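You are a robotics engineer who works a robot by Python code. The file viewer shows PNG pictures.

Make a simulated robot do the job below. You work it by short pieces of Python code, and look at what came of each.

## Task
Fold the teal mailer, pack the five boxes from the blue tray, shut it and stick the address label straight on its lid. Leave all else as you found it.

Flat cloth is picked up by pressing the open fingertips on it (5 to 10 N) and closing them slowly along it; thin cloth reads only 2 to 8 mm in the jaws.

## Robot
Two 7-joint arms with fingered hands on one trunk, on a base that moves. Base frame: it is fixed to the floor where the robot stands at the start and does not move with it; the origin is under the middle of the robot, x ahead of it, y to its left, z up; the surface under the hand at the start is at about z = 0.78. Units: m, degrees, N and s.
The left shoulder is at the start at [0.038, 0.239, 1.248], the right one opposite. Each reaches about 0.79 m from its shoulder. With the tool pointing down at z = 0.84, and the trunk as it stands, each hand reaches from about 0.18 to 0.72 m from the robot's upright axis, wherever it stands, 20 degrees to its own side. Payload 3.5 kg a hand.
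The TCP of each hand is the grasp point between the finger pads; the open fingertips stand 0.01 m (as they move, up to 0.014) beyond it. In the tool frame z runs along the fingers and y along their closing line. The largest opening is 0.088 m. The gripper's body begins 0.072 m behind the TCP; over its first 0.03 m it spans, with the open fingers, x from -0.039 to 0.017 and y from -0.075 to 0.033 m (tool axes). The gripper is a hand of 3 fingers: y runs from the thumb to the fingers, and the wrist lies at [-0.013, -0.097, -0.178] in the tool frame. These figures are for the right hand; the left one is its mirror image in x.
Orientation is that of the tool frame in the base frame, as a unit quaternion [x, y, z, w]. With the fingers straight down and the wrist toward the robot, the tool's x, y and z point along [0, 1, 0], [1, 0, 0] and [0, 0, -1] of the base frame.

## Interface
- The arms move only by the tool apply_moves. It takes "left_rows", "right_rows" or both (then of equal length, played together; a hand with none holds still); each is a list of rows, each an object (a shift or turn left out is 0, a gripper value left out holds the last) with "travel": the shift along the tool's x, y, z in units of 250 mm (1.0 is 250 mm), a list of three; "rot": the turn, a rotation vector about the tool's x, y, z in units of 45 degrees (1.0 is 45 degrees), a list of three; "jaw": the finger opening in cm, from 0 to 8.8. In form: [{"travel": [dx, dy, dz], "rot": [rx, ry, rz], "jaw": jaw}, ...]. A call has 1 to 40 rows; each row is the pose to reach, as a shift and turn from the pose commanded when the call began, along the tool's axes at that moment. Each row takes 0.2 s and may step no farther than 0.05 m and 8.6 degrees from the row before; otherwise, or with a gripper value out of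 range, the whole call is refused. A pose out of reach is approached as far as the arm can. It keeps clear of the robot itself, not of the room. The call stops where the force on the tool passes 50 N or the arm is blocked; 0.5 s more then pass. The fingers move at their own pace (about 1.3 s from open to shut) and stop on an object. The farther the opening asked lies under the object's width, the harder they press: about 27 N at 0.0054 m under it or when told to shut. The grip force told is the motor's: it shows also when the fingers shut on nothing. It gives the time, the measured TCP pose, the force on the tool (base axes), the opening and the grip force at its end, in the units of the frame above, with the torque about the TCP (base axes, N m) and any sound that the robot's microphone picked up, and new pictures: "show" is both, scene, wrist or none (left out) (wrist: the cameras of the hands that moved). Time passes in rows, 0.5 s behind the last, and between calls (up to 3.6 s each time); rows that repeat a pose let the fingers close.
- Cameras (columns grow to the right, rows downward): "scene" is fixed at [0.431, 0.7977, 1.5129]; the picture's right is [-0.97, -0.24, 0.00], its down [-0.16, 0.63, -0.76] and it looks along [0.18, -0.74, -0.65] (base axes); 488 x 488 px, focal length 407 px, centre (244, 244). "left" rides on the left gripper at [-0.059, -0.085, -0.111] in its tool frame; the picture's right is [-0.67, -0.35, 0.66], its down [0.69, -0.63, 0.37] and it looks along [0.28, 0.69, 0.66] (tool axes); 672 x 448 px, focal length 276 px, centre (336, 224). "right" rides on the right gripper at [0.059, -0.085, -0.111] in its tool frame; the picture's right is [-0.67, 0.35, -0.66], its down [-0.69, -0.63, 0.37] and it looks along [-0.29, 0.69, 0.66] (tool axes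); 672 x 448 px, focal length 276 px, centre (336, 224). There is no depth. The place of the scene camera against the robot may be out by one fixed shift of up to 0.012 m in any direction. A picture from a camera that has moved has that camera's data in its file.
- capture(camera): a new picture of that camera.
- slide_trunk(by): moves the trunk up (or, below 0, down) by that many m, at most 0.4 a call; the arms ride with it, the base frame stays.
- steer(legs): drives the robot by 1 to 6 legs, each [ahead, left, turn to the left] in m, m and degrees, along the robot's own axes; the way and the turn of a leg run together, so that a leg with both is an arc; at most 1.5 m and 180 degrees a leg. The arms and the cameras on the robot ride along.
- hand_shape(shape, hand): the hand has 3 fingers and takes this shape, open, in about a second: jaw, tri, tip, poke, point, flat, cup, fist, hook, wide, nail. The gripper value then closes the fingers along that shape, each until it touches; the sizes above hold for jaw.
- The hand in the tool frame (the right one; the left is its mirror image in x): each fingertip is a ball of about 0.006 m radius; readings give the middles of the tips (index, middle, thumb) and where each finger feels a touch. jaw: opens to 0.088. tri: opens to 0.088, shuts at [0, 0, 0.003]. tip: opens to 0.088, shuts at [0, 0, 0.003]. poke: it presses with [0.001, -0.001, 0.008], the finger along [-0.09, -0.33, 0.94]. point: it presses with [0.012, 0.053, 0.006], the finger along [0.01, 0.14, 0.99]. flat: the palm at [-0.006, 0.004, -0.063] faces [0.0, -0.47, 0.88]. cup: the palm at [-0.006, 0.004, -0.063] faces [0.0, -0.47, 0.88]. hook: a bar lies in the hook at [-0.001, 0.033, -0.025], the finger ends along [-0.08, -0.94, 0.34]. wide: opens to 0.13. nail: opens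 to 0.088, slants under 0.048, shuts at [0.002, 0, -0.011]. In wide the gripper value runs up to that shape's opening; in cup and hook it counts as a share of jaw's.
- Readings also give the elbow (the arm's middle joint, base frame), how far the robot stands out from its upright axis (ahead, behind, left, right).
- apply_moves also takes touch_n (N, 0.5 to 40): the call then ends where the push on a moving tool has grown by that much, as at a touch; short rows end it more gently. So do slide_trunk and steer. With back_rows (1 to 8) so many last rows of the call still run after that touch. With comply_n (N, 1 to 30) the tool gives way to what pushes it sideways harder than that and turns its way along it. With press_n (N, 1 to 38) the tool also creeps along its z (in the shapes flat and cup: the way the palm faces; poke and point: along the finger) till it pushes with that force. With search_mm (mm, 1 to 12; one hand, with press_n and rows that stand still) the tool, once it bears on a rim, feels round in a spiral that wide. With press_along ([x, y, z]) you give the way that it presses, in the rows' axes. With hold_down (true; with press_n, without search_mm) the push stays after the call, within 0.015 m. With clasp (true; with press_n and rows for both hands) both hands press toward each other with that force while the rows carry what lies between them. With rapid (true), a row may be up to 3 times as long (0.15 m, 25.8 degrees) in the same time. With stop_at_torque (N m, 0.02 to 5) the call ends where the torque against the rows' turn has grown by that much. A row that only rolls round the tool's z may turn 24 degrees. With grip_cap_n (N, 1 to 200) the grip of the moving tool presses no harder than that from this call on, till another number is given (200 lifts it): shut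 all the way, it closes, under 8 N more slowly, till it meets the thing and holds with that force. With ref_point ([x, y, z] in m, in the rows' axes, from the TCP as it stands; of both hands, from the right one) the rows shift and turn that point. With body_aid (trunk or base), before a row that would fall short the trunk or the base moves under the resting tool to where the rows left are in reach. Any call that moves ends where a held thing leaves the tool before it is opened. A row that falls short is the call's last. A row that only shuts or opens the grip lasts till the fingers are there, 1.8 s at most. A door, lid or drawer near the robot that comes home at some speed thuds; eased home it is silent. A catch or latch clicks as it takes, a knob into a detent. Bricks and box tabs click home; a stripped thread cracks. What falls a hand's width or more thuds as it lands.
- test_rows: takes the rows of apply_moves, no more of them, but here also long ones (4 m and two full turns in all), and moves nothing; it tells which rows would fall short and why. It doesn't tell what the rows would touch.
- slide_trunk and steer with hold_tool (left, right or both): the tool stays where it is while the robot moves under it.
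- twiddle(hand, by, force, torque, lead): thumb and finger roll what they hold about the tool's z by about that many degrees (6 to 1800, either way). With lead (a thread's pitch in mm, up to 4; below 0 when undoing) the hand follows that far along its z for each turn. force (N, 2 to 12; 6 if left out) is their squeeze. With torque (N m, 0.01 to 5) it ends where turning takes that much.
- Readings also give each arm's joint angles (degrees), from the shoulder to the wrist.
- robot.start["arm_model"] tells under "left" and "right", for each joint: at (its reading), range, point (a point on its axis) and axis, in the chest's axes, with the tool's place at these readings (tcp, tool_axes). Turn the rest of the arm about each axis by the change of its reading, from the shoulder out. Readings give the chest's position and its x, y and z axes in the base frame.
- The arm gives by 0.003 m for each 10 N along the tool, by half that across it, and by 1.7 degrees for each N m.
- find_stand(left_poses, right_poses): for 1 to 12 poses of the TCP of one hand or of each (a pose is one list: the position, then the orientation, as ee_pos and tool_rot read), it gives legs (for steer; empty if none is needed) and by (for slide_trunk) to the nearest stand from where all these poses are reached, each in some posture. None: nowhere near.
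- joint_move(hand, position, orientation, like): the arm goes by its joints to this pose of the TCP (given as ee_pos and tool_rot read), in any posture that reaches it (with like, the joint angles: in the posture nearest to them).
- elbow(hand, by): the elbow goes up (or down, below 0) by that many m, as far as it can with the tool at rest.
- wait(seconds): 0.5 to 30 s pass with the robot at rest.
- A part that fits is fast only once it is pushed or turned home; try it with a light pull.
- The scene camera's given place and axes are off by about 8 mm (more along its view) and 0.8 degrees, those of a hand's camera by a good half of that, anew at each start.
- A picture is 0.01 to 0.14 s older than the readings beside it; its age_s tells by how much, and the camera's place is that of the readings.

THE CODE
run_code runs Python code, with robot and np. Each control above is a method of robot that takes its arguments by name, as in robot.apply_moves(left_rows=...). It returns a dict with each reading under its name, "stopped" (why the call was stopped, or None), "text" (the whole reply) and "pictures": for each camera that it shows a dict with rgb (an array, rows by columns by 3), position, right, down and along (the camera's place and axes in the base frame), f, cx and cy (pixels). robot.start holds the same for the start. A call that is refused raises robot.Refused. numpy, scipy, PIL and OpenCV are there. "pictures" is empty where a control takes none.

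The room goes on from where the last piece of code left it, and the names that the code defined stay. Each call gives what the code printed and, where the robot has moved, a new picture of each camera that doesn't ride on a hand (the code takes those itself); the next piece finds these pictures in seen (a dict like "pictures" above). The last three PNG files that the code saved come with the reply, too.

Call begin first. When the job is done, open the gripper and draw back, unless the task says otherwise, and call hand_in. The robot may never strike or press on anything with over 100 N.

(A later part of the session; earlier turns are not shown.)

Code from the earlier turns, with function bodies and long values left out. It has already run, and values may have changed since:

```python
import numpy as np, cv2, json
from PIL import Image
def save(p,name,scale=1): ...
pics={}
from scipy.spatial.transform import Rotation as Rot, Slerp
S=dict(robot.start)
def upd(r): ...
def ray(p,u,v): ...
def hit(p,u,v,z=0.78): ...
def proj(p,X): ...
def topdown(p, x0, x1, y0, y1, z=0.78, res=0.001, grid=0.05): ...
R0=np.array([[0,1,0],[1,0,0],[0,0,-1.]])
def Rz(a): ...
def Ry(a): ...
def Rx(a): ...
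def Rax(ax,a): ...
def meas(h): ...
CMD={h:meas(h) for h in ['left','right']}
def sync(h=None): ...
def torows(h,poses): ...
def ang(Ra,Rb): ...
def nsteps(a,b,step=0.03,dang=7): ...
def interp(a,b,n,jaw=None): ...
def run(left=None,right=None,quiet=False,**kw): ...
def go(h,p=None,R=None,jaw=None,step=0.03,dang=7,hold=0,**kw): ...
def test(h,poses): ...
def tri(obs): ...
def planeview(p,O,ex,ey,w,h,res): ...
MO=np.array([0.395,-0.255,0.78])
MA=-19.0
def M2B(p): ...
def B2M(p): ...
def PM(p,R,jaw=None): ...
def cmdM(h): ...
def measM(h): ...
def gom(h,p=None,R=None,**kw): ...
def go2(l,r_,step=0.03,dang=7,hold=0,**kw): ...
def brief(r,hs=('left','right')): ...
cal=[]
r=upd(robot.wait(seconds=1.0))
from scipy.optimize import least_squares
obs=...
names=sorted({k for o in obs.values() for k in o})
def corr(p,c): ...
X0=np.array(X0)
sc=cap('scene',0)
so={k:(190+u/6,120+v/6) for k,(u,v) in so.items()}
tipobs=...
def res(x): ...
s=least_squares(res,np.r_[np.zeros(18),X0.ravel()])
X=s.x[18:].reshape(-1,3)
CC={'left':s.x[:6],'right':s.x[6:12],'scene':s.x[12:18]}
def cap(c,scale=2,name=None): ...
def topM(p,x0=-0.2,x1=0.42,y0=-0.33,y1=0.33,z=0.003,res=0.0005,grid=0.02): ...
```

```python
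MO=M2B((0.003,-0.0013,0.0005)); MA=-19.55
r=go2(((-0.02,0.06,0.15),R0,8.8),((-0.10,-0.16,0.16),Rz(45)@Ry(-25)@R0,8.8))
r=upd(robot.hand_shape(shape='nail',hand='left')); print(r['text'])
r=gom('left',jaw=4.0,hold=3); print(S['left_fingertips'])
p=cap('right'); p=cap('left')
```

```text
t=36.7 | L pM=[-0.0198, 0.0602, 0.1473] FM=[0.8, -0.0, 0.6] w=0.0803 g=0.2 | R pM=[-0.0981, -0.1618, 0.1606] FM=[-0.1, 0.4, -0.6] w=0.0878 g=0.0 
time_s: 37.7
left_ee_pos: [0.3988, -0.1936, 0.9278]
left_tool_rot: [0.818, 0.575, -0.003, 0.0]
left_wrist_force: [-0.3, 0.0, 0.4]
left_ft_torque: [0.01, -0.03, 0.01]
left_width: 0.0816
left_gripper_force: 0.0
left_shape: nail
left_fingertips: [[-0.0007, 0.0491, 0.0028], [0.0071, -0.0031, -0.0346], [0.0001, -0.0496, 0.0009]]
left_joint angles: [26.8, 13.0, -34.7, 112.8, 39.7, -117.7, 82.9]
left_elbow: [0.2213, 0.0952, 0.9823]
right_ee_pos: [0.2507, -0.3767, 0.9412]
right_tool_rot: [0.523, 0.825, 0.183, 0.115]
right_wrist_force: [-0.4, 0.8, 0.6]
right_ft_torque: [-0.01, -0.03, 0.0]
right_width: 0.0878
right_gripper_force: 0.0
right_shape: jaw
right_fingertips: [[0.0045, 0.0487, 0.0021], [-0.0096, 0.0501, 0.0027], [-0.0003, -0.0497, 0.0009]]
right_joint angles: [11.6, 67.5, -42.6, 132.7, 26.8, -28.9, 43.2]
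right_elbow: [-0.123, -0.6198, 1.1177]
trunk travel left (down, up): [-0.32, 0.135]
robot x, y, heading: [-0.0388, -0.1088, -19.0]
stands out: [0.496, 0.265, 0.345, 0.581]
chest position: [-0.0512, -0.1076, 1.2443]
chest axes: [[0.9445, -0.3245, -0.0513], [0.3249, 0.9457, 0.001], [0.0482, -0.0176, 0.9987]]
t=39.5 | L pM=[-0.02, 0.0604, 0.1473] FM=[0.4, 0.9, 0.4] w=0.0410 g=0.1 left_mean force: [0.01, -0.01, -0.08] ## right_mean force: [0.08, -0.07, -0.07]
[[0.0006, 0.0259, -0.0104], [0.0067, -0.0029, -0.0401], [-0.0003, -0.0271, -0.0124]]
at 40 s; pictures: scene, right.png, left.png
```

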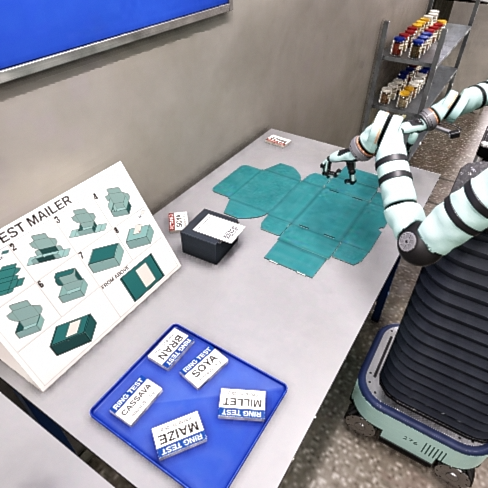

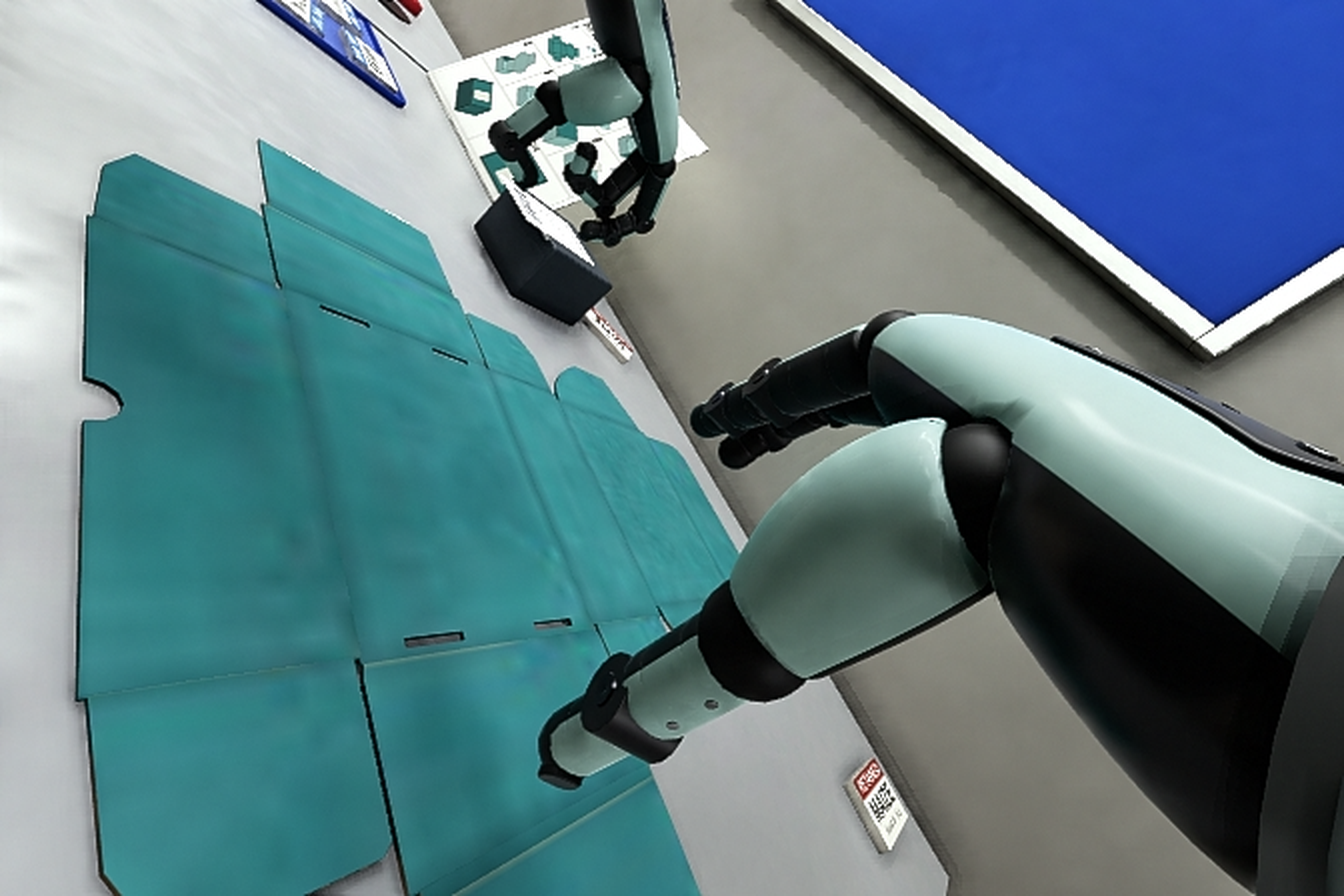

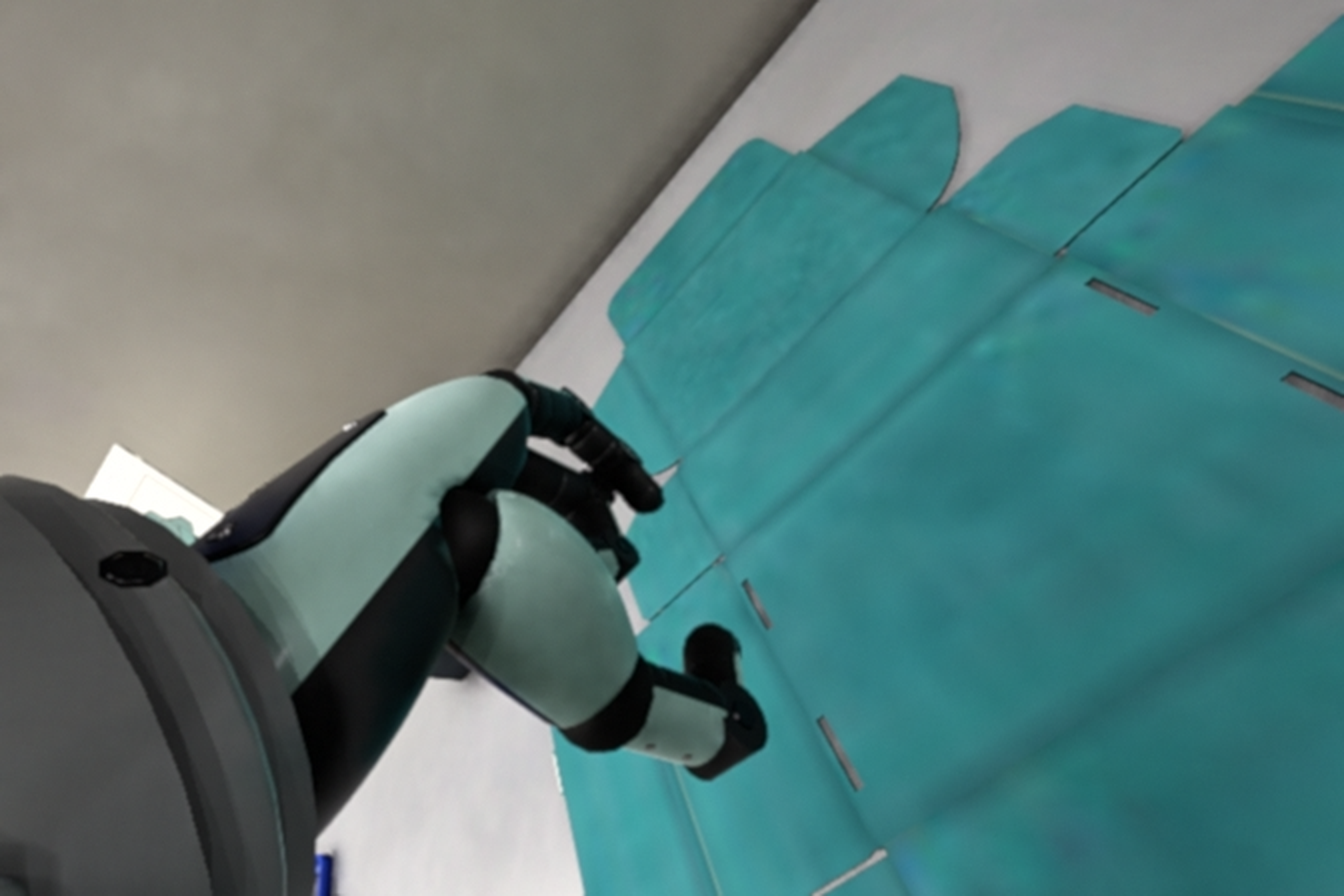

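```python
def tipsM(h):
    p,R=measM(h); return np.array([p+R@np.array(t) for t in S[h+'_fingertips']])
def ptips(h): print(h,'tips',np.round(tipsM(h),4).tolist(),[ (k,v) for k,v in LAST.items() if 'touch' in k or 'feel' in k])
LAST={}
def upd(r):
    LAST.clear()
    for k,v in r.items():
        if k!='pictures': S[k]=v; LAST[k]=v
    return r
Rn=Ry(-7)@R0
th=np.array([0,-0.0271,-0.0124])
r=go2((np.array([-0.178,0.06,0.04])-Rn@th,Rn),((0.0,-0.07,0.04),Rz(20)@R0,0.3),hold=2)
r=gom('right',(0.0,-0.07,0.016))
r=gom('right',(0.0,-0.07,0.0),step=0.002,touch_n=3)
r=run(right=[CMD['right']]*6,press_n=10,hold_down=True); ptips('right')
r=gom('left',np.array([-0.178,0.06,0.016])-Rn@th)
r=gom('left',np.array([-0.178,0.06,0.0])-Rn@th,step=0.002,touch_n=2); ptips('left')
r=run(left=[CMD['left']]*6,press_n=2.5); ptips('left')
p=cap('left')
```

```text
t=41.8 | L pM=[-0.1483, 0.0642, 0.0307] FM=[0.4, 0.1, -0.2] w=0.0410 g=0.0 | R pM=[0.001, -0.0708, 0.0386] FM=[-0.8, 0.6, 0.5] w=0.0316 g=0.0 left_mean force: [-0.28, -0.19, -0.1] ## right_mean force: [0.2, -0.23, -0.52]
t=42.5 | R pM=[-0.0008, -0.072, 0.0139] FM=[-0.6, 0.4, 0.7] w=0.0079 g=0.0 
t=43.8 STOP: stopped in row 3 (right hand): the force on the tool changed by as much as was asked; the commanded pose now lies on the row's line, as far along as the tool got | R pM=[0.0005, -0.0718, 0.0127] FM=[-0.1, 0.2, 0.8] w=0.0041 g=0.1 right_touch: [[0.0085, 0.0081, 0.0096], -, [0.0029, -0.0115, 0.0098]] ## stopped in row 3 (right hand): the force on the tool changed by as much as was asked; the commanded pose now lies on the row's line, as far along as the tool got
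t=45.4 | R pM=[0.0007, -0.0716, 0.0126] FM=[-0.1, -0.4, 10.8] w=0.0041 g=0.1 left_mean force: [0.01, 0.02, 0.2] ## right_mean force: [-0.85, -0.26, 9.25] ## right_still pressing with: 10 ## right_touch: [[0.0099, 0.0077, 0.01], [-0.0055, 0.0055, 0.0103], [0.0026, -0.0106, 0.0101]]
right tips [[0.0058, -0.065, 0.0102], [0.0112, -0.0784, 0.0097], [-0.0066, -0.0753, 0.0105]] [('right_touch', [[0.0099, 0.0077, 0.01], [-0.0055, 0.0055, 0.0103], [0.0026, -0.0106, 0.0101]])]
t=46.0 | L pM=[-0.1495, 0.0633, 0.0067] FM=[0.2, -0.0, -1.5] w=0.0410 g=0.0 right_still pressing with: 10 ## right_touch: [-, -, [0.003, -0.0109, 0.0103]]
t=46.8 STOP: stopped in row 2 (right hand): the held thing left the tool; the commanded pose is now the measured one | L pM=[-0.1483, 0.0642, 0.0048] FM=[0.7, -0.2, -0.6] w=0.0410 g=0.1 right_still pressing with: 10 ## right_touch: [[0.0083, 0.0069, 0.0108], -, [0.0028, -0.0082, 0.0101]] ## stopped in row 2 (right hand): the held thing left the tool; the commanded pose is now the measured one
left tips [[-0.1239, 0.0648, 0.0184], [-0.1562, 0.071, 0.0442], [-0.1768, 0.0639, 0.0137]] [('right_touch', [[0.0083, 0.0069, 0.0108], None, [0.0028, -0.0082, 0.0101]])]
t=48.5 | L pM=[-0.1493, 0.0631, 0.0015] FM=[-1.0, 0.1, 1.0] w=0.0410 g=0.0 left_mean force: [-0.1, 0.07, 0.02] ## right_mean force: [1.99, -0.85, 10.89] ## right_still pressing with: 10 ## right_touch: [[0.0082, 0.0093, 0.0103], -, [0.0031, -0.013, 0.0104]]
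left tips [[-0.1249, 0.0637, 0.015], [-0.1571, 0.0699, 0.0409], [-0.1777, 0.0629, 0.0105]] [('right_touch', [[0.0082, 0.0093, 0.0103], None, [0.0031, -0.013, 0.0104]])]
at 48 s; pictures: scene, left.png
```

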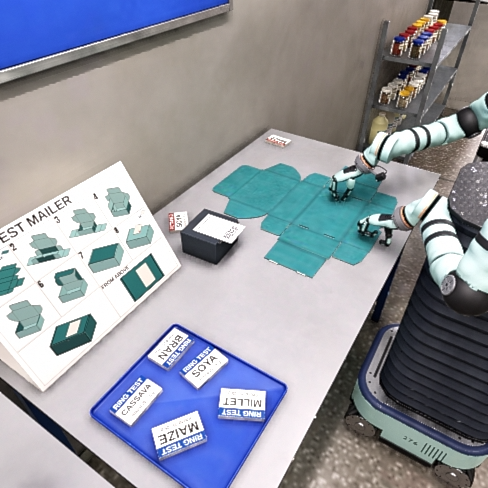

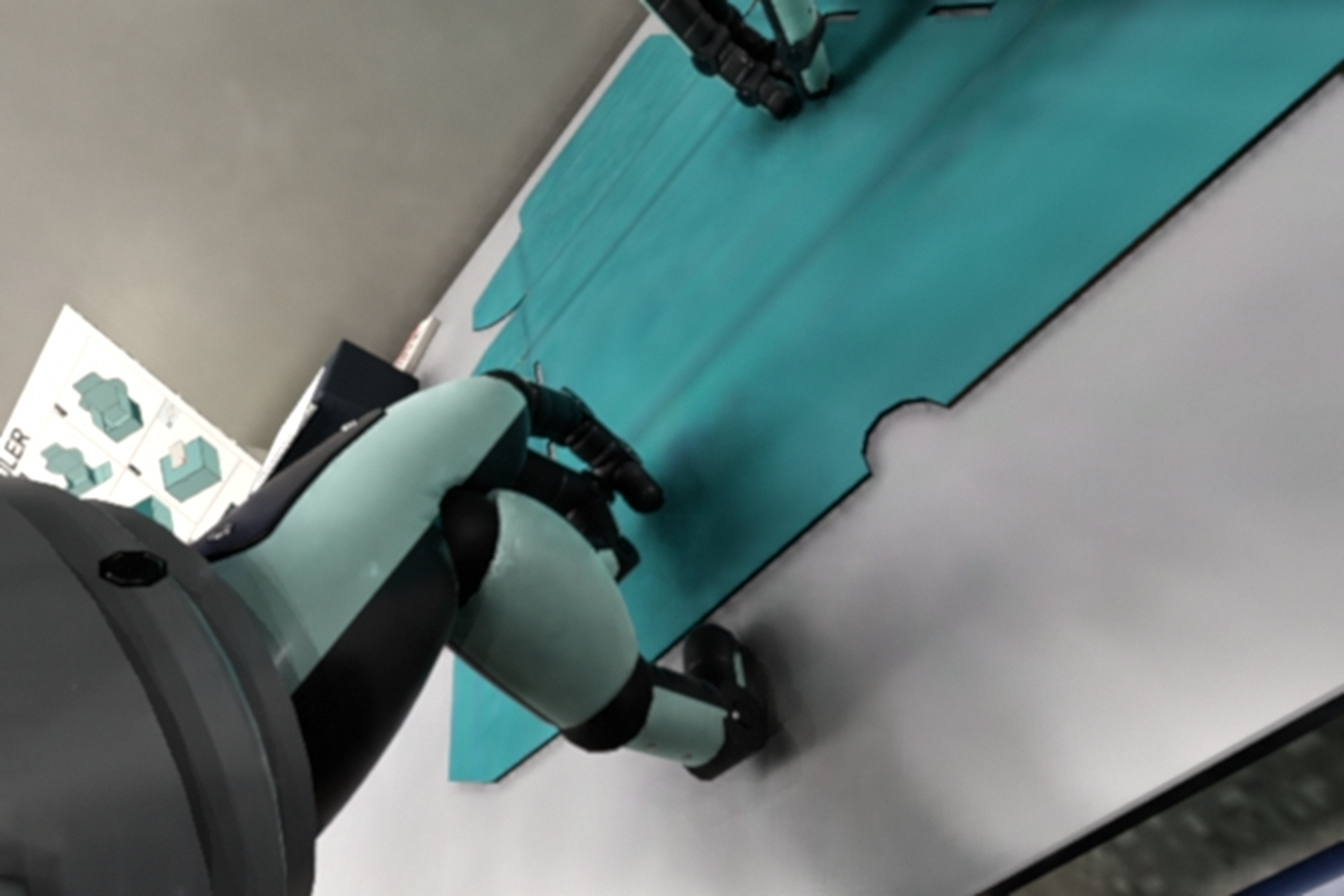

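```python
def ptips(h):
    p,R=measM(h); t=LAST.get(h+'_touch')
    print(h,'tips',np.round(tipsM(h),4).tolist(),'touch',None if t is None else [None if x is None else np.round(p+R@np.array(x),4).tolist() for x in t])
r=run(left=[CMD['left']]*10,press_n=3); ptips('left')
print(np.round(measM('left')[1],3))
```

```text
t=50.7 | L pM=[-0.1485, 0.0624, -0.0026] FM=[-0.5, 0.8, 4.1] w=0.0401 g=0.0 left_mean force: [0.15, 0.47, 1.85] ## left_touch: [-, -, [0.0008, -0.028, -0.005]] ## right_mean force: [-0.23, -0.56, 9.76] ## right_still pressing with: 10 ## right_touch: [[0.0084, 0.0084, 0.0102], -, [0.0034, -0.0112, 0.0101]]
left tips [[-0.124, 0.063, 0.0109], [-0.1562, 0.0693, 0.0368], [-0.1752, 0.0618, 0.0056]] touch [None, None, [-0.1769, 0.0633, -0.0011]]
[[ 0.002  0.992  0.122]
 [ 1.    -0.002 -0.003]
 [-0.003  0.122 -0.992]]
at 51 s; pictures: scene
```

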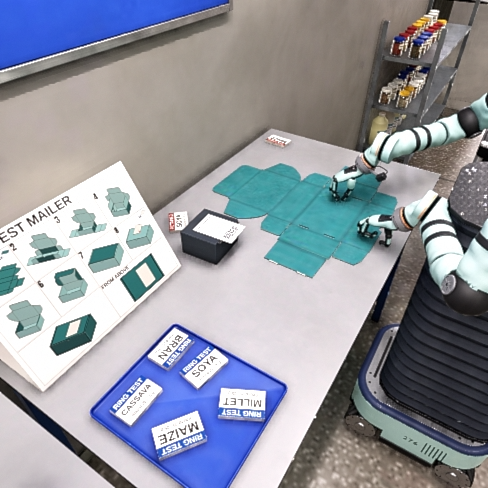

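```python
def rel(h,d,n=1,R=None,jaw=None,hold=0,**kw):
    a=CMD[h]; b=(a[0]+Rz(MA)@np.asarray(d,float),a[1] if R is None else Rz(MA)@R)
    L=interp(a,b,n,jaw); return run(**{h:L+[L[-1]]*hold},**kw)
for i in range(5):
    r=rel('left',(0.004,0,0),n=2,hold=2,press_n=2.5,press_along=(CMD['left'][1].T@np.array([0,0,-1.])).tolist()); ptips('left')
    if abs(S['left_wrist_force'][0])>8: break
p=cap('left')
```

```text
t=52.0 | L pM=[-0.1442, 0.0646, -0.0028] FM=[-0.4, -0.8, 0.9] w=0.0405 g=0.0 left_mean force: [-0.77, -0.01, 2.43] ## left_touch: [-, -, [0.0013, -0.0277, -0.0047]] ## right_mean force: [-1.24, -0.23, 9.72] ## right_still pressing with: 10 ## right_touch: [[0.0083, 0.0076, 0.0107], -, [0.0021, -0.0107, 0.0092]]
left tips [[-0.1198, 0.0652, 0.0107], [-0.152, 0.0714, 0.0366], [-0.1735, 0.0644, 0.0059]] touch [None, None, [-0.1723, 0.0659, -0.0015]]
t=53.0 | L pM=[-0.1409, 0.0633, -0.0035] FM=[-0.0, 1.3, 4.7] w=0.0404 g=0.0 left_mean force: [-1.02, -0.18, 3.19] ## left_touch: [-, -, [0.0019, -0.0279, -0.0053]] ## right_mean force: [-1.41, 0.89, 10.38] ## right_still pressing with: 10 ## right_touch: [-, -, [0.0033, -0.0108, 0.0098]]
left tips [[-0.1165, 0.0639, 0.01], [-0.1487, 0.0701, 0.0359], [-0.1702, 0.0631, 0.0052]] touch [None, None, [-0.1693, 0.0653, -0.0017]]
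t=54.2 | L pM=[-0.1368, 0.0636, -0.0024] FM=[-4.1, 1.0, 1.1] w=0.0412 g=0.0 left_mean force: [-3.14, 1.68, 3.37] ## left_touch: [-, -, [0.0011, -0.0242, -0.0068]] ## right_mean force: [0.04, 0.58, 9.23] ## right_still pressing with: 10 ## right_touch: [[0.0076, 0.0077, 0.0101], -, [0.0031, -0.0093, 0.0102]]
left tips [[-0.1123, 0.0642, 0.0111], [-0.1446, 0.0704, 0.037], [-0.1646, 0.0628, 0.0071]] touch [None, None, [-0.1616, 0.0648, 0.0014]]
t=55.6 | L pM=[-0.1342, 0.0639, -0.0019] FM=[-4.2, 2.1, 2.2] w=0.0405 g=0.0 left_mean force: [-4.06, 3.21, 2.69] ## left_touch: [-, -, [-0.0006, -0.0232, -0.0053]] ## right_mean force: [1.57, -1.27, 10.01] ## right_still pressing with: 10 ## right_touch: [[0.0071, 0.0084, 0.0096], -, [0.0023, -0.0114, 0.0099]]
left tips [[-0.1098, 0.0645, 0.0116], [-0.142, 0.0707, 0.0375], [-0.1621, 0.0617, 0.0071]] touch [None, None, [-0.1579, 0.0633, 0.0005]]
t=56.9 | L pM=[-0.1284, 0.0645, -0.0012] FM=[-5.3, 1.4, 1.7] w=0.0403 g=0.1 left_mean force: [-3.75, 2.64, 1.64] ## left_touch: [-, -, [-0.0021, -0.0219, -0.0062]] ## right_mean force: [1.53, -1.43, 9.82] ## right_still pressing with: 10 ## right_touch: [[0.0074, 0.0083, 0.0102], -, [0.0019, -0.0113, 0.01]]
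left tips [[-0.104, 0.0651, 0.0123], [-0.1362, 0.0713, 0.0382], [-0.1556, 0.0613, 0.007]] touch [None, None, [-0.1509, 0.0624, 0.0023]]
at 57 s; pictures: scene, left.png
```

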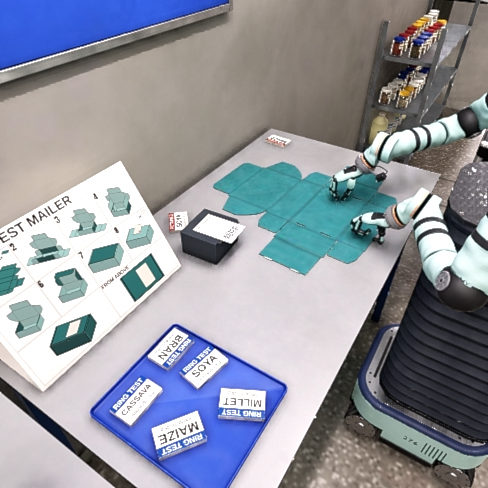

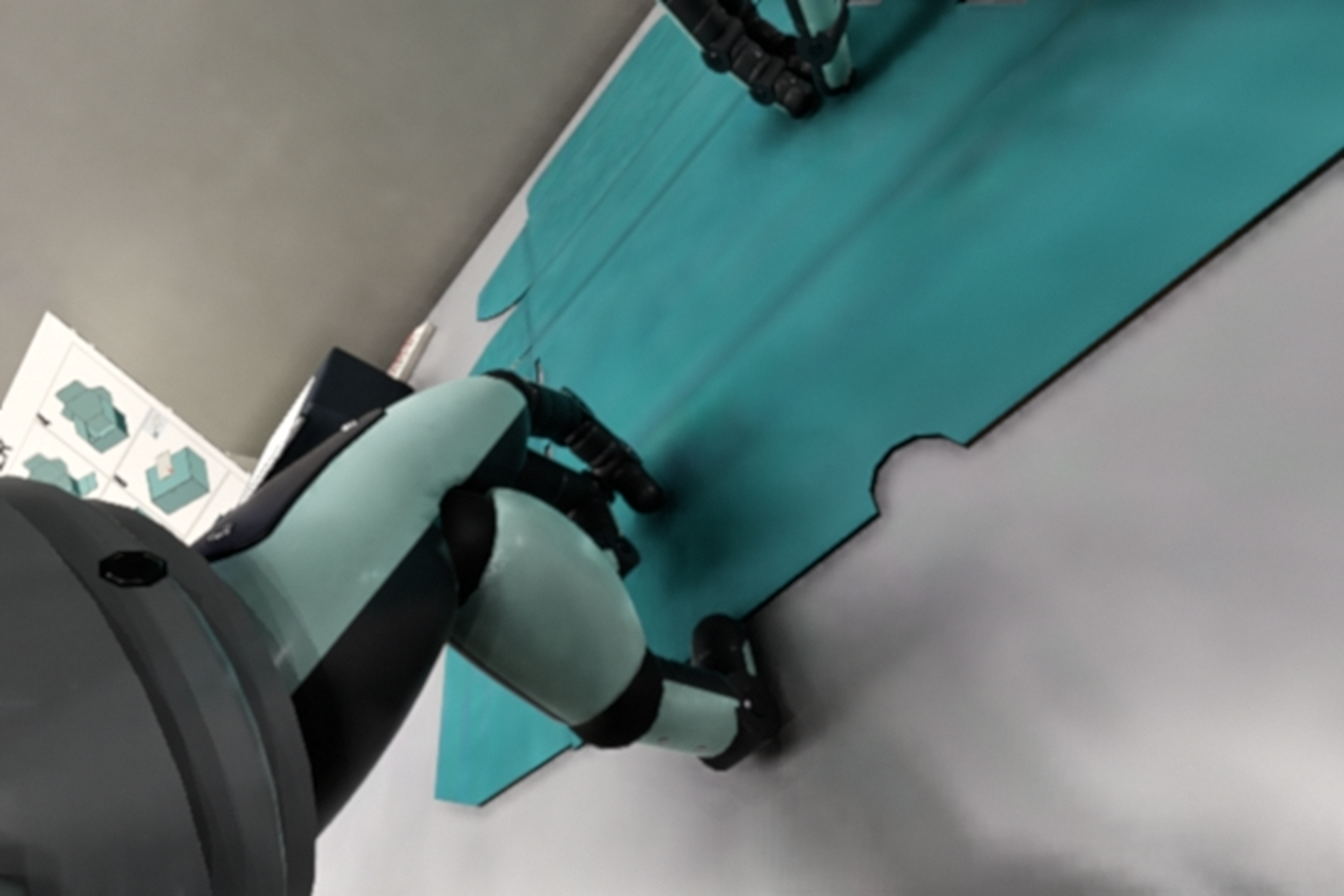

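```python
r=rel('left',(-0.01,0,0.0),n=1)
r=rel('left',(0,0,0.04),n=2)
r=rel('right',(0,0,0.04),n=2)
r=go2(((-0.06,0.0,0.05),R0),((-0.08,-0.10,0.06),Rz(50)@Ry(-10)@R0,8.8),hold=2)
p=cap('right')
uv=proj(p,M2B(measM('left')[0])); print(uv)
def crop(p,uv,w=60,s=8,name='a.png'):
    u,v=int(uv[0]),int(uv[1]); im=Image.fromarray(p['rgb']).crop((u-w,v-w,u+w,v+w)).resize((2*w*s,2*w*s),Image.BICUBIC); im.save(name)
crop(p,uv,80,6)
```

```text
t=57.6 | L pM=[-0.1353, 0.0632, -0.0025] FM=[0.4, -0.3, 2.4] w=0.0404 g=0.0 left_touch: [-, -, [0.0011, -0.0276, -0.0058]] ## right_still pressing with: 10 ## right_touch: [[0.0078, 0.0079, 0.0098], -, [0.0023, -0.0109, 0.0101]]
t=59.3 | L pM=[-0.1373, 0.0657, 0.0372] FM=[-0.7, 0.5, 0.1] w=0.0403 g=0.1 right_still pressing with: 10 ## right_touch: [[0.0075, 0.0081, 0.0105], -, [0.0034, -0.0106, 0.0107]]
t=60.2 | R pM=[0.0007, -0.0733, 0.0478] FM=[-0.8, 0.1, -0.1] w=0.0037 g=0.1 
t=61.8 | L pM=[-0.0591, -0.0007, 0.0493] FM=[0.3, 0.2, 0.9] w=0.0403 g=0.2 | R pM=[-0.0804, -0.0999, 0.0561] FM=[0.0, -0.1, -1.3] w=0.0820 g=0.2 left_mean force: [0.08, -0.19, -0.14] ## right_mean force: [-0.78, 0.2, 0.04]
[312.30909741 151.81984933]
at 62 s; pictures: scene, right.png, a.png
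```

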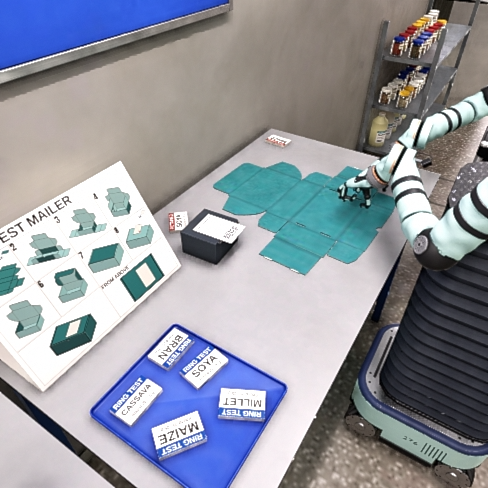

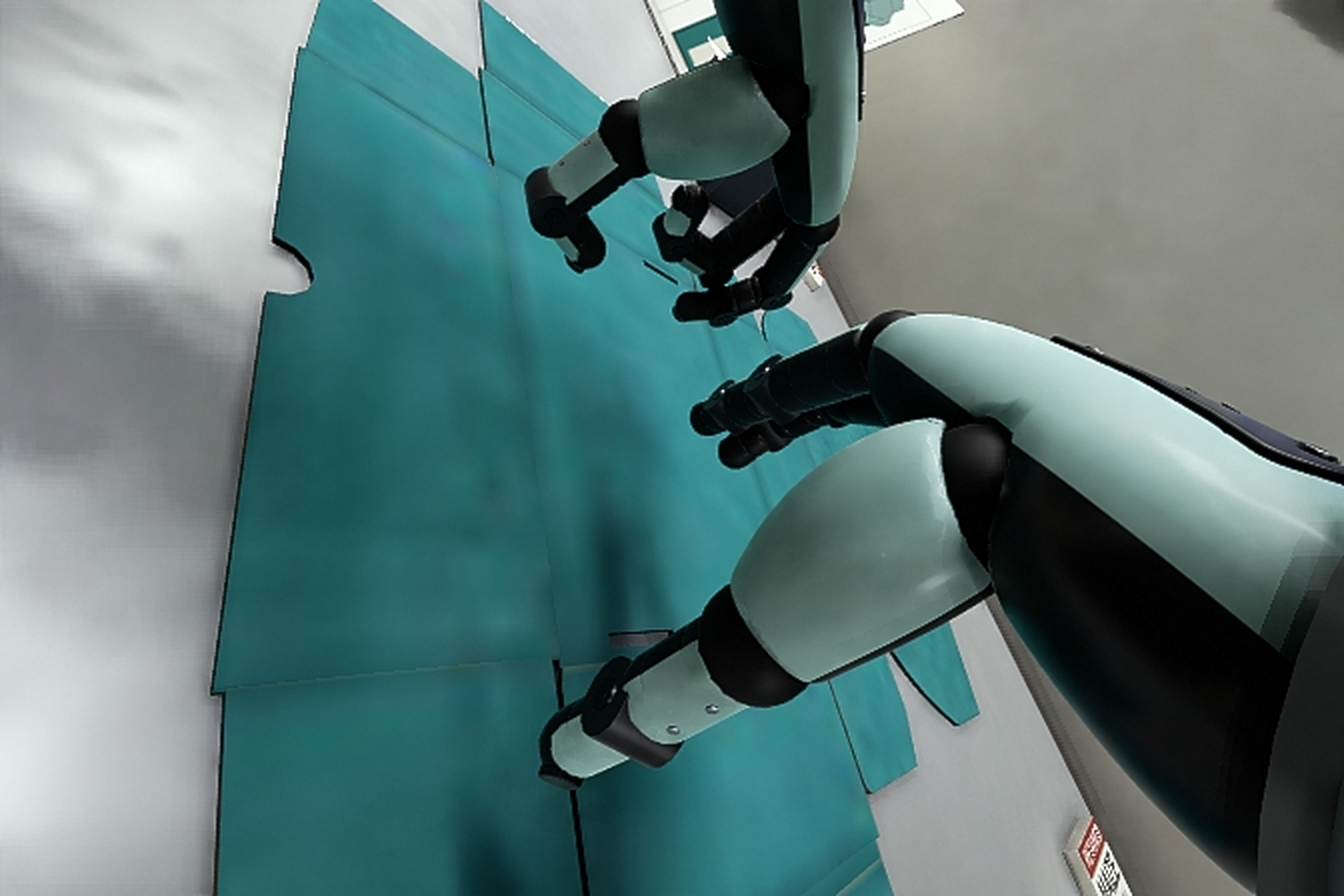

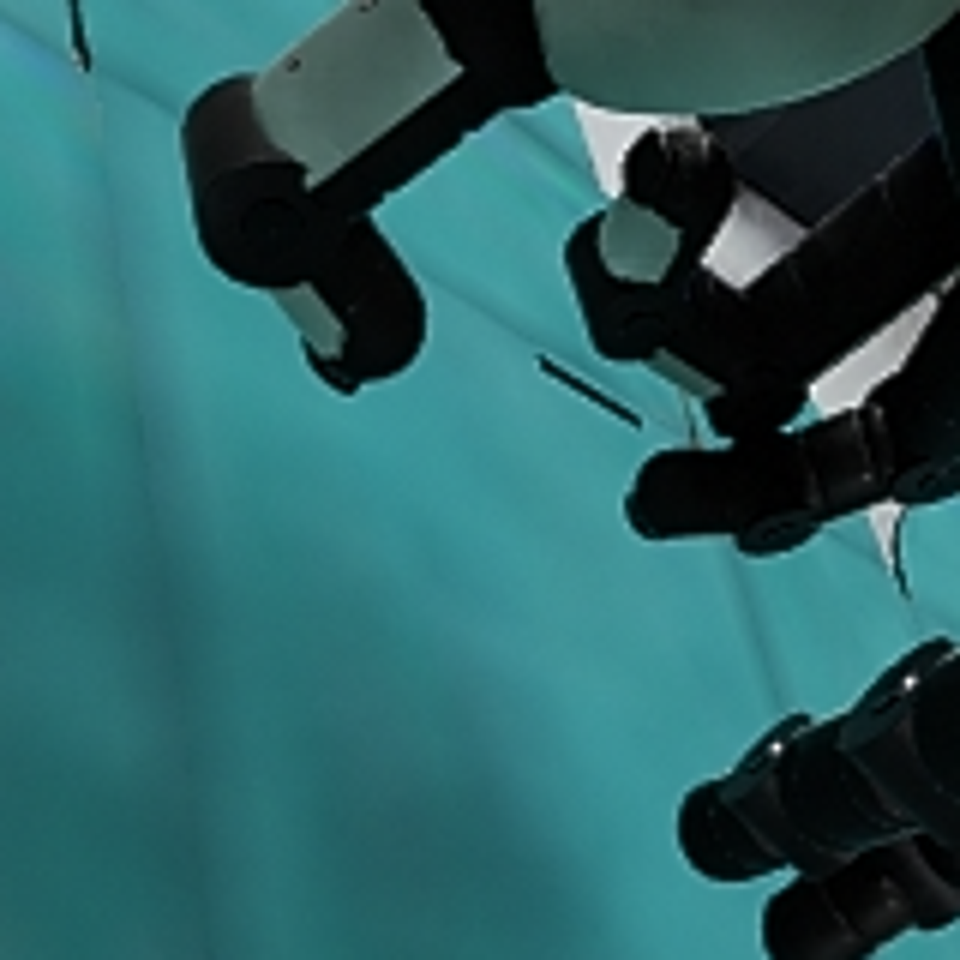

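```python
TH=0.0024
def mir(P): return [(u,-v) for u,v in P]
PAN={}
def rect(u0,u1,v0,v1): return [(u0,v0),(u1,v0),(u1,v1),(u0,v1)]
# name: (parent, hinge point, outward dir, polygon)
PAN['base']=(None,None,None,rect(-.076,.076,-.1175,.1175))
PAN['F']=('base',(-.076,0),(-1,0),rect(-.157,-.076,-.115,.115))
PAN['B']=('base',(.076,0),(1,0),rect(.076,.160,-.115,.115))
PAN['lid']=('B',(.160,0),(1,0),rect(.160,.308,-.107,.107))
PAN['tuck']=('lid',(.308,0),(1,0),[(.308,-.102),(.368,-.102),(.381,-.097),(.386,-.084),(.386,.084),(.381,.097),(.368,.102),(.308,.102)])
for s,n in((1,'L'),(-1,'R')):
    m=(lambda P:P) if s>0 else mir
    PAN['Fe'+n]=('F',(0,s*.115),(0,s),m([(-.0795,.115),(-.0795,.182),(-.083,.186),(-.141,.186),(-.153,.161),(-.155,.115)]))
    PAN['Be'+n]=('B',(0,s*.115),(0,s),m([(.0795,.115),(.0795,.182),(.083,.186),(.141,.186),(.154,.161),(.157,.115)]))
    PAN['W'+n]=('lid',(0,s*.107),(0,s),m([(.162,.107),(.165,.122),(.174,.140),(.196,.162),(.224,.181),(.276,.181),(.301,.107)]))
    PAN['S'+n]=('base',(0,s*.1175),(0,s),m(rect(-.0775,.0775,.1175,.2005)))
    PAN['T'+n]=('S'+n,(0,s*.2005),(0,s),m(rect(-.0735,.0735,.2005,.208)))
    PAN['I'+n]=('T'+n,(0,s*.208),(0,s),m([(-.073,.208),(.073,.208),(.0705,.288),(-.0705,.288)]))
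def frames(A):
    T={}
    for n,(par,hp,od,poly) in PAN.items():
        if par is None: T[n]=(np.eye(3),np.array([0,0,TH])); continue
        ax=np.cross([od[0],od[1],0],[0,0,1]); R=Rax(ax,A.get(n,0)); h=np.array([hp[0],hp[1],0.])
        Rp,tp=T[par]; T[n]=(Rp@R,tp+Rp@(h-R@h))
    return T
def pt(A,n,u,v,w=0.0):
    R,t=frames(A)[n]; return R@np.array([u,v,w])+t
def polys(A):
    T=frames(A); return {n:np.array([T[n][0]@np.array([u,v,0])+T[n][1] for u,v in PAN[n][3]]) for n in PAN}
ANG={}
def overlay(p,A=None,name='a.png',scale=2,box=None,pts=None):
    A=ANG if A is None else A
    im=cv2.resize(p['rgb'],None,fx=scale,fy=scale,interpolation=cv2.INTER_CUBIC)
    for n,P in polys(A).items():
        Q=MO+P@Rz(MA).T
        if ((Q-p['position'])@p['along']).min()<0.02: continue
        cv2.polylines(im,[np.round(proj(p,Q)*scale*8-4).astype(np.int32)],True,(255,40,40),1,cv2.LINE_AA,3)
    if pts is not None:
        for q in pts: cv2.drawMarker(im,tuple(np.round(proj(p,M2B(q))*scale).astype(int).tolist()),(255,255,0),cv2.MARKER_CROSS,9,1)
    if box: im=im[box[1]*scale:box[3]*scale,box[0]*scale:box[2]*scale]
    Image.fromarray(im).save(name)
def tealness(p):
    im=p['rgb'].astype(np.float32); return ((im[...,1]+im[...,2])/2-im[...,0])/(im.sum(-1)/3+10)
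def pickM(p,u,v,z=TH,s=2): return B2M(hit(p,u/s,v/s,MO[2]+z))
def refit(pairs):
    # pairs: (model xy, measured xy in the present M frame)
    global MO,MA
    a=np.array([x[0][:2] for x in pairs]); b=np.array([x[1][:2] for x in pairs]); ca,cb=a.mean(0),b.mean(0)
    H=(a-ca).T@(b-cb); t=np.arctan2(H[0,1]-H[1,0],H[0,0]+H[1,1]); R=Rz(np.degrees(t))[:2,:2]; d=cb-R@ca
    print('shift',np.round(d,4),'turn',round(np.degrees(t),2),'res',np.round((a@R.T+d-b)*1000,1).tolist())
    MO=M2B((d[0],d[1],0)); MA+=np.degrees(t)
MO0,MA0=MO.copy(),MA
r=go2(((-0.02,0.15,0.22),Ry(15)@R0),((-0.02,-0.15,0.22),Ry(15)@R0),hold=2)
overlay(cap('left',0),name='a.png');overlay(cap('right',0),name='b.png')
```

```text
t=67.0 | L pM=[-0.0178, 0.1476, 0.2175] FM=[-0.6, -0.1, -0.1] w=0.0403 g=0.1 | R pM=[-0.0199, -0.1497, 0.2134] FM=[-0.3, -0.3, 0.4] w=0.0820 g=0.0 left_mean force: [-0.24, -0.14, 0.09] ## right_mean force: [0.06, -0.03, -0.12]
at 68 s; pictures: scene, a.png, b.png
```

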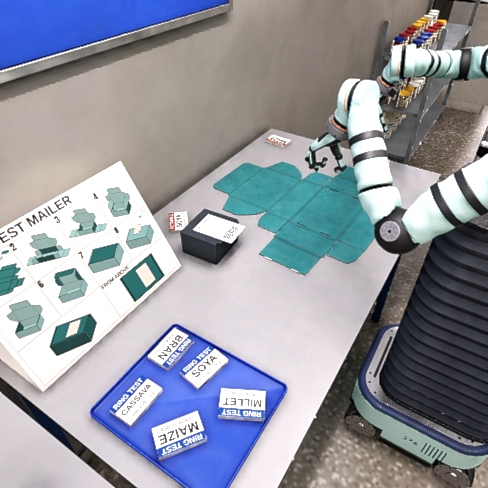

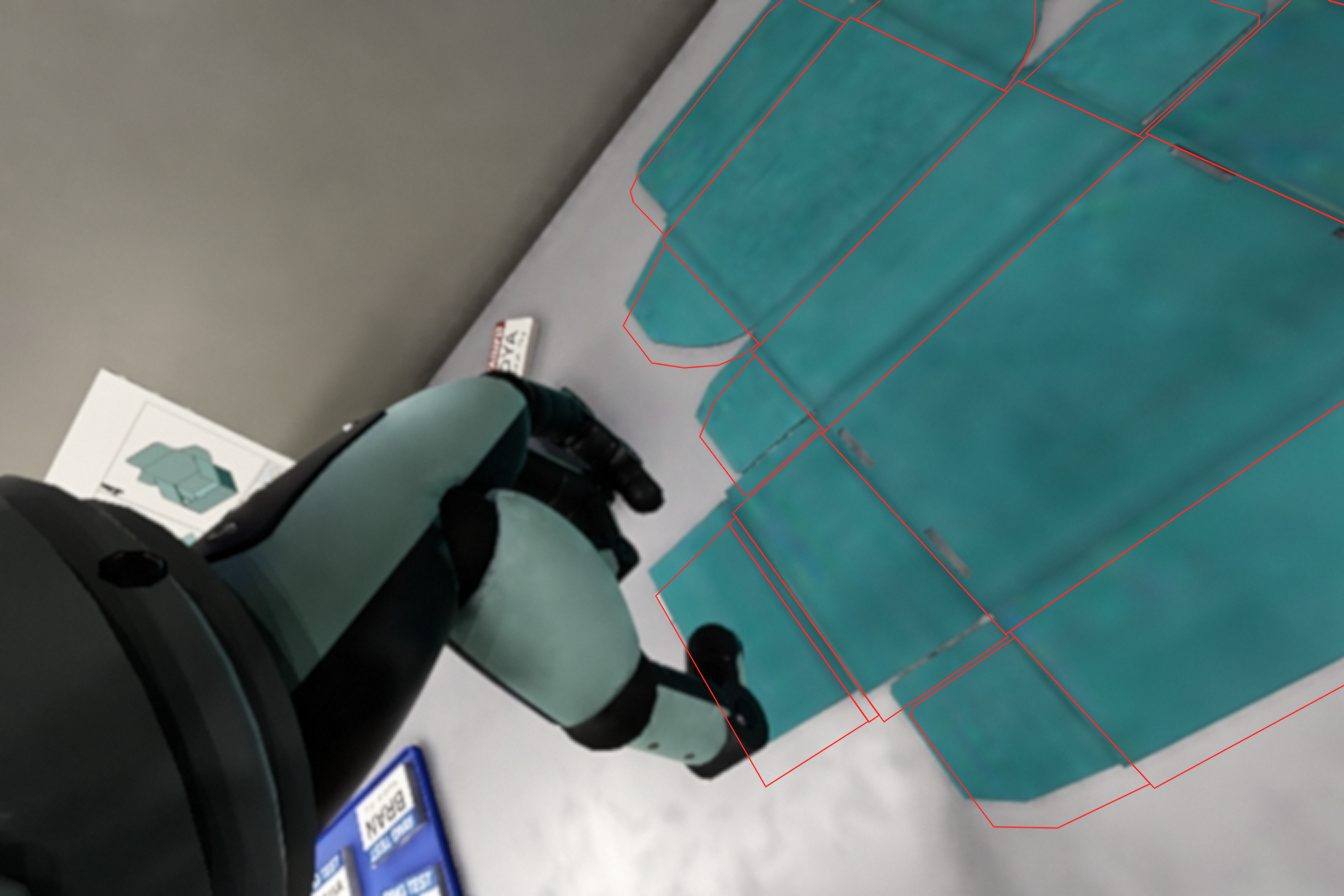

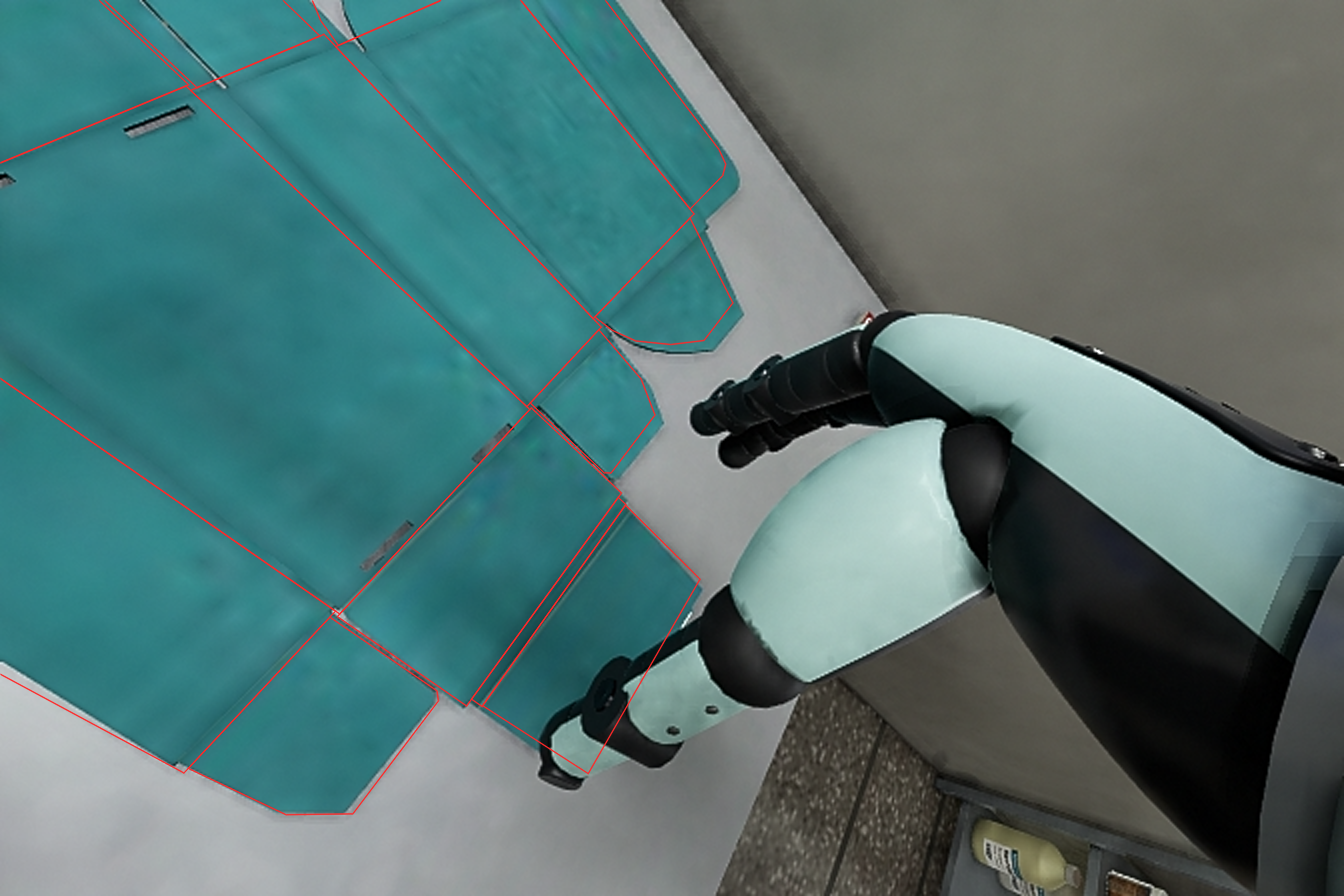

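```python
pl,pr=pics['left'],pics['right']
refit([((.0405,.1115),pickM(pl,856,449)),((-.0405,.1115),pickM(pl,947,553)),((-.141,.186),pickM(pl,966,798)),((.0705,.288),pickM(pl,650,574)),
 ((.0405,.1115),pickM(pr,159,121)),((.0405,-.1115),pickM(pr,492,443)),((-.0405,-.1115),pickM(pr,387,545)),((-.141,-.186),pickM(pr,347,812)),((.276,-.181),pickM(pr,743,313))])
def run(left=None,right=None,quiet=False,**kw):
    n=max(len(left or []),len(right or []))
    P={}
    for h,L in (('left',left),('right',right)):
        if L: P[h]=list(L)+[L[-1]]*(n-len(L))
    for i in range(0,n,40):
        args={h+'_rows':torows(h,L[i:i+40]) for h,L in P.items()}
        r=upd(robot.apply_moves(**args,**kw))
        for h,L in P.items():
            tgt=L[i:i+40][-1]; m=meas(h); soft=any(k in kw for k in('press_n','comply_n'))
            if r['stopped'] or soft or np.linalg.norm(m[0]-tgt[0])>0.010 or ang(m[1],tgt[1])>4:
                if not r['stopped'] and not soft: print('  !! off target',h,np.round(m[0]-tgt[0],4),round(ang(m[1],tgt[1]),1))
                sync(h)
            elif np.linalg.norm(S[h+'_wrist_force'])<2.0 and not LAST.get(h+'_touch'):
                CMD[h]=interp((np.asarray(tgt[0],float),tgt[1]),m,2)[0][:2]
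            else: CMD[h]=(np.asarray(tgt[0],float),tgt[1])
        if r['stopped']: break
    if not quiet or r['stopped']: brief(r,tuple(P))
    return r
def brief(r,hs=('left','right')):
    s='t=%.1f'%r.get('time_s',-1)
    if r.get('stopped'): s+=' STOP: '+str(r['stopped'])[:150]
    for h in hs:
        f=LAST.get(h+'_mean force',S[h+'_wrist_force'])
        s+=' | %s pM=%s FM=%s w=%.4f g=%.1f'%(h[0].upper(),np.round(measM(h)[0],4).tolist(),np.round(Rz(MA).T@np.array(f),1).tolist(),S[h+'_width'],S[h+'_gripper_force'])
    known=('time_s','left_ee','right_ee','left_tool','right_tool','left_wrist_force','right_wrist_force','left_ft','right_ft','left_width','right_width','left_gripper','right_gripper','left_shape','right_shape','left_fingertips','right_fingertips','left_joint','right_joint','left_elbow','right_elbow','trunk travel','robot x','stands out','chest ','left joints allow','right joints allow','left_mean','right_mean','left_touch','right_touch','stopped in')
    ex=[l for l in r['text'].split('\n') if not l.startswith(known)]
    print(s,' ## '.join(ex))
sync()
Rn=Rz(-90)@Ry(-25)@R0
test('left',[PM(np.array([0,0.31,0.08])-Rn@th,Rn),PM(np.array([0,0.31,0.005])-Rn@th,Rn)])
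test('right',[PM((0,-0.03,0.01),R0)])
```

```text
shift [ 0.0074 -0.002 ] turn -2.13 res [[-0.8, -0.3], [-1.2, -0.1], [-1.0, 0.5], [2.1, 0.3], [-0.4, -0.3], [0.9, -0.3], [0.4, -0.8], [1.1, 0.5], [-1.0, 0.5]]
left hand would fall short: row 2 (row 2: the arm is stretched; short by 0.025 m and 0.0 degrees; the last pose is in reach with the trunk moved by -0.1 m; with body_aid the robot looks for a place from which the rows are in reach)
left fingertips at the last pose, as now bent (base frame): [[0.498, -0.018, 0.807], [0.519, 0.016, 0.821], [0.516, 0.027, 0.785]]
every row is in reach
right fingertips at the last pose, as now bent (base frame): [[0.441, -0.3, 0.791], [0.436, -0.316, 0.79], [0.346, -0.269, 0.793]]
at 71 s; pictures: scene
```

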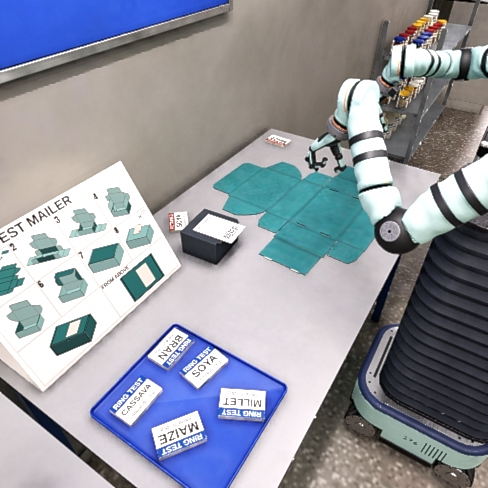

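```python
r=upd(robot.slide_trunk(by=-0.09)); sync(); brief(r)
r=go2((np.array([0,0.312,0.05])-Rn@th,Rn),((0.0,-0.02,0.04),Rz(30)@R0,8.8),hold=2)
print(S['left_joint angles'],S['right_joint angles'],B2M(S['left_elbow']),B2M(S['right_elbow']))
r=gom('right',(0.0,-0.02,0.018))
r=gom('right',(0.0,-0.02,0.0),step=0.002,touch_n=3)
r=run(right=[CMD['right']]*8,press_n=20,hold_down=True); ptips('right')
r=gom('left',np.array([0,0.312,0.018])-Rn@th)
r=gom('left',np.array([0,0.312,0.0])-Rn@th,step=0.002,touch_n=2); ptips('left')
def down(h): return (CMD[h][1].T@np.array([0,0,-1.])).tolist()
r=run(left=[CMD['left']]*6,press_n=2.5,press_along=down('left')); ptips('left')
overlay(cap('left',0),name='a.png');overlay(cap('right',0),name='b.png')
```

```text
t=74.2 | L pM=[-0.0349, 0.149, 0.1303] FM=[0.1, -0.6, -0.7] w=0.0403 g=0.1 | R pM=[-0.0226, -0.1475, 0.1267] FM=[-0.9, -0.1, 0.0] w=0.0820 g=0.0 
t=78.7 | L pM=[0.0029, 0.2834, 0.0481] FM=[-0.0, -0.2, -0.2] w=0.0403 g=0.0 | R pM=[0.0013, -0.0207, 0.039] FM=[0.2, 0.0, 0.1] w=0.0820 g=0.1 
[36.6, 52.2, -24.7, 66.8, 152.2, -101.4, -62.5] [63.4, 38.4, -71.9, 109.5, 53.3, -79.3, 84.7] [-0.27264718  0.438458    0.2154    ] [-0.13247506 -0.36199274  0.2495    ]
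t=79.5 | R pM=[0.0016, -0.0208, 0.0182] FM=[-0.4, 0.2, -0.7] w=0.0820 g=0.1 
t=81.1 STOP: stopped in row 5 (right hand): the force on the tool changed by as much as was asked; the commanded pose now lies on the row's line, as far along as t | R pM=[0.0019, -0.0188, 0.0114] FM=[0.2, -0.1, 0.1] w=0.0816 g=0.2 
t=83.3 | R pM=[0.0001, -0.0185, 0.0107] FM=[-2.8, -1.7, 17.2] w=0.0813 g=0.0 right_still pressing with: 20
right tips [[0.0397, 0.0119, 0.0095], [0.0477, -0.0006, 0.0096], [-0.0431, -0.0443, 0.0087]] touch [None, [0.0488, 0.0019, 0.003], [-0.0438, -0.0445, 0.0039]]
t=84.9 | L pM=[0.0022, 0.2819, 0.0178] FM=[-0.2, 0.7, 0.2] w=0.0403 g=0.1 right_still pressing with: 20
t=86.9 STOP: stopped in row 7 (left hand): the force on the tool changed by as much as was asked; the commanded pose now lies on the row's line, as far along as th | L pM=[0.0016, 0.2816, 0.0088] FM=[0.4, -0.9, 0.5] w=0.0407 g=0.1 right_still pressing with: 20
left tips [[0.0021, 0.2626, 0.0292], [0.0081, 0.3012, 0.0439], [0.0022, 0.3117, 0.0077]] touch [None, None, [0.0036, 0.3287, -0.0012]]
t=88.7 | L pM=[0.0017, 0.2829, 0.0086] FM=[0.4, 0.2, 1.9] w=0.0412 g=0.0 right_still pressing with: 20
left tips [[0.0022, 0.2638, 0.029], [0.0082, 0.3025, 0.0438], [0.0001, 0.3131, 0.0076]] touch [None, None, [0.0015, 0.3306, -0.001]]
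at 90 s; pictures: scene, a.png, b.png
```

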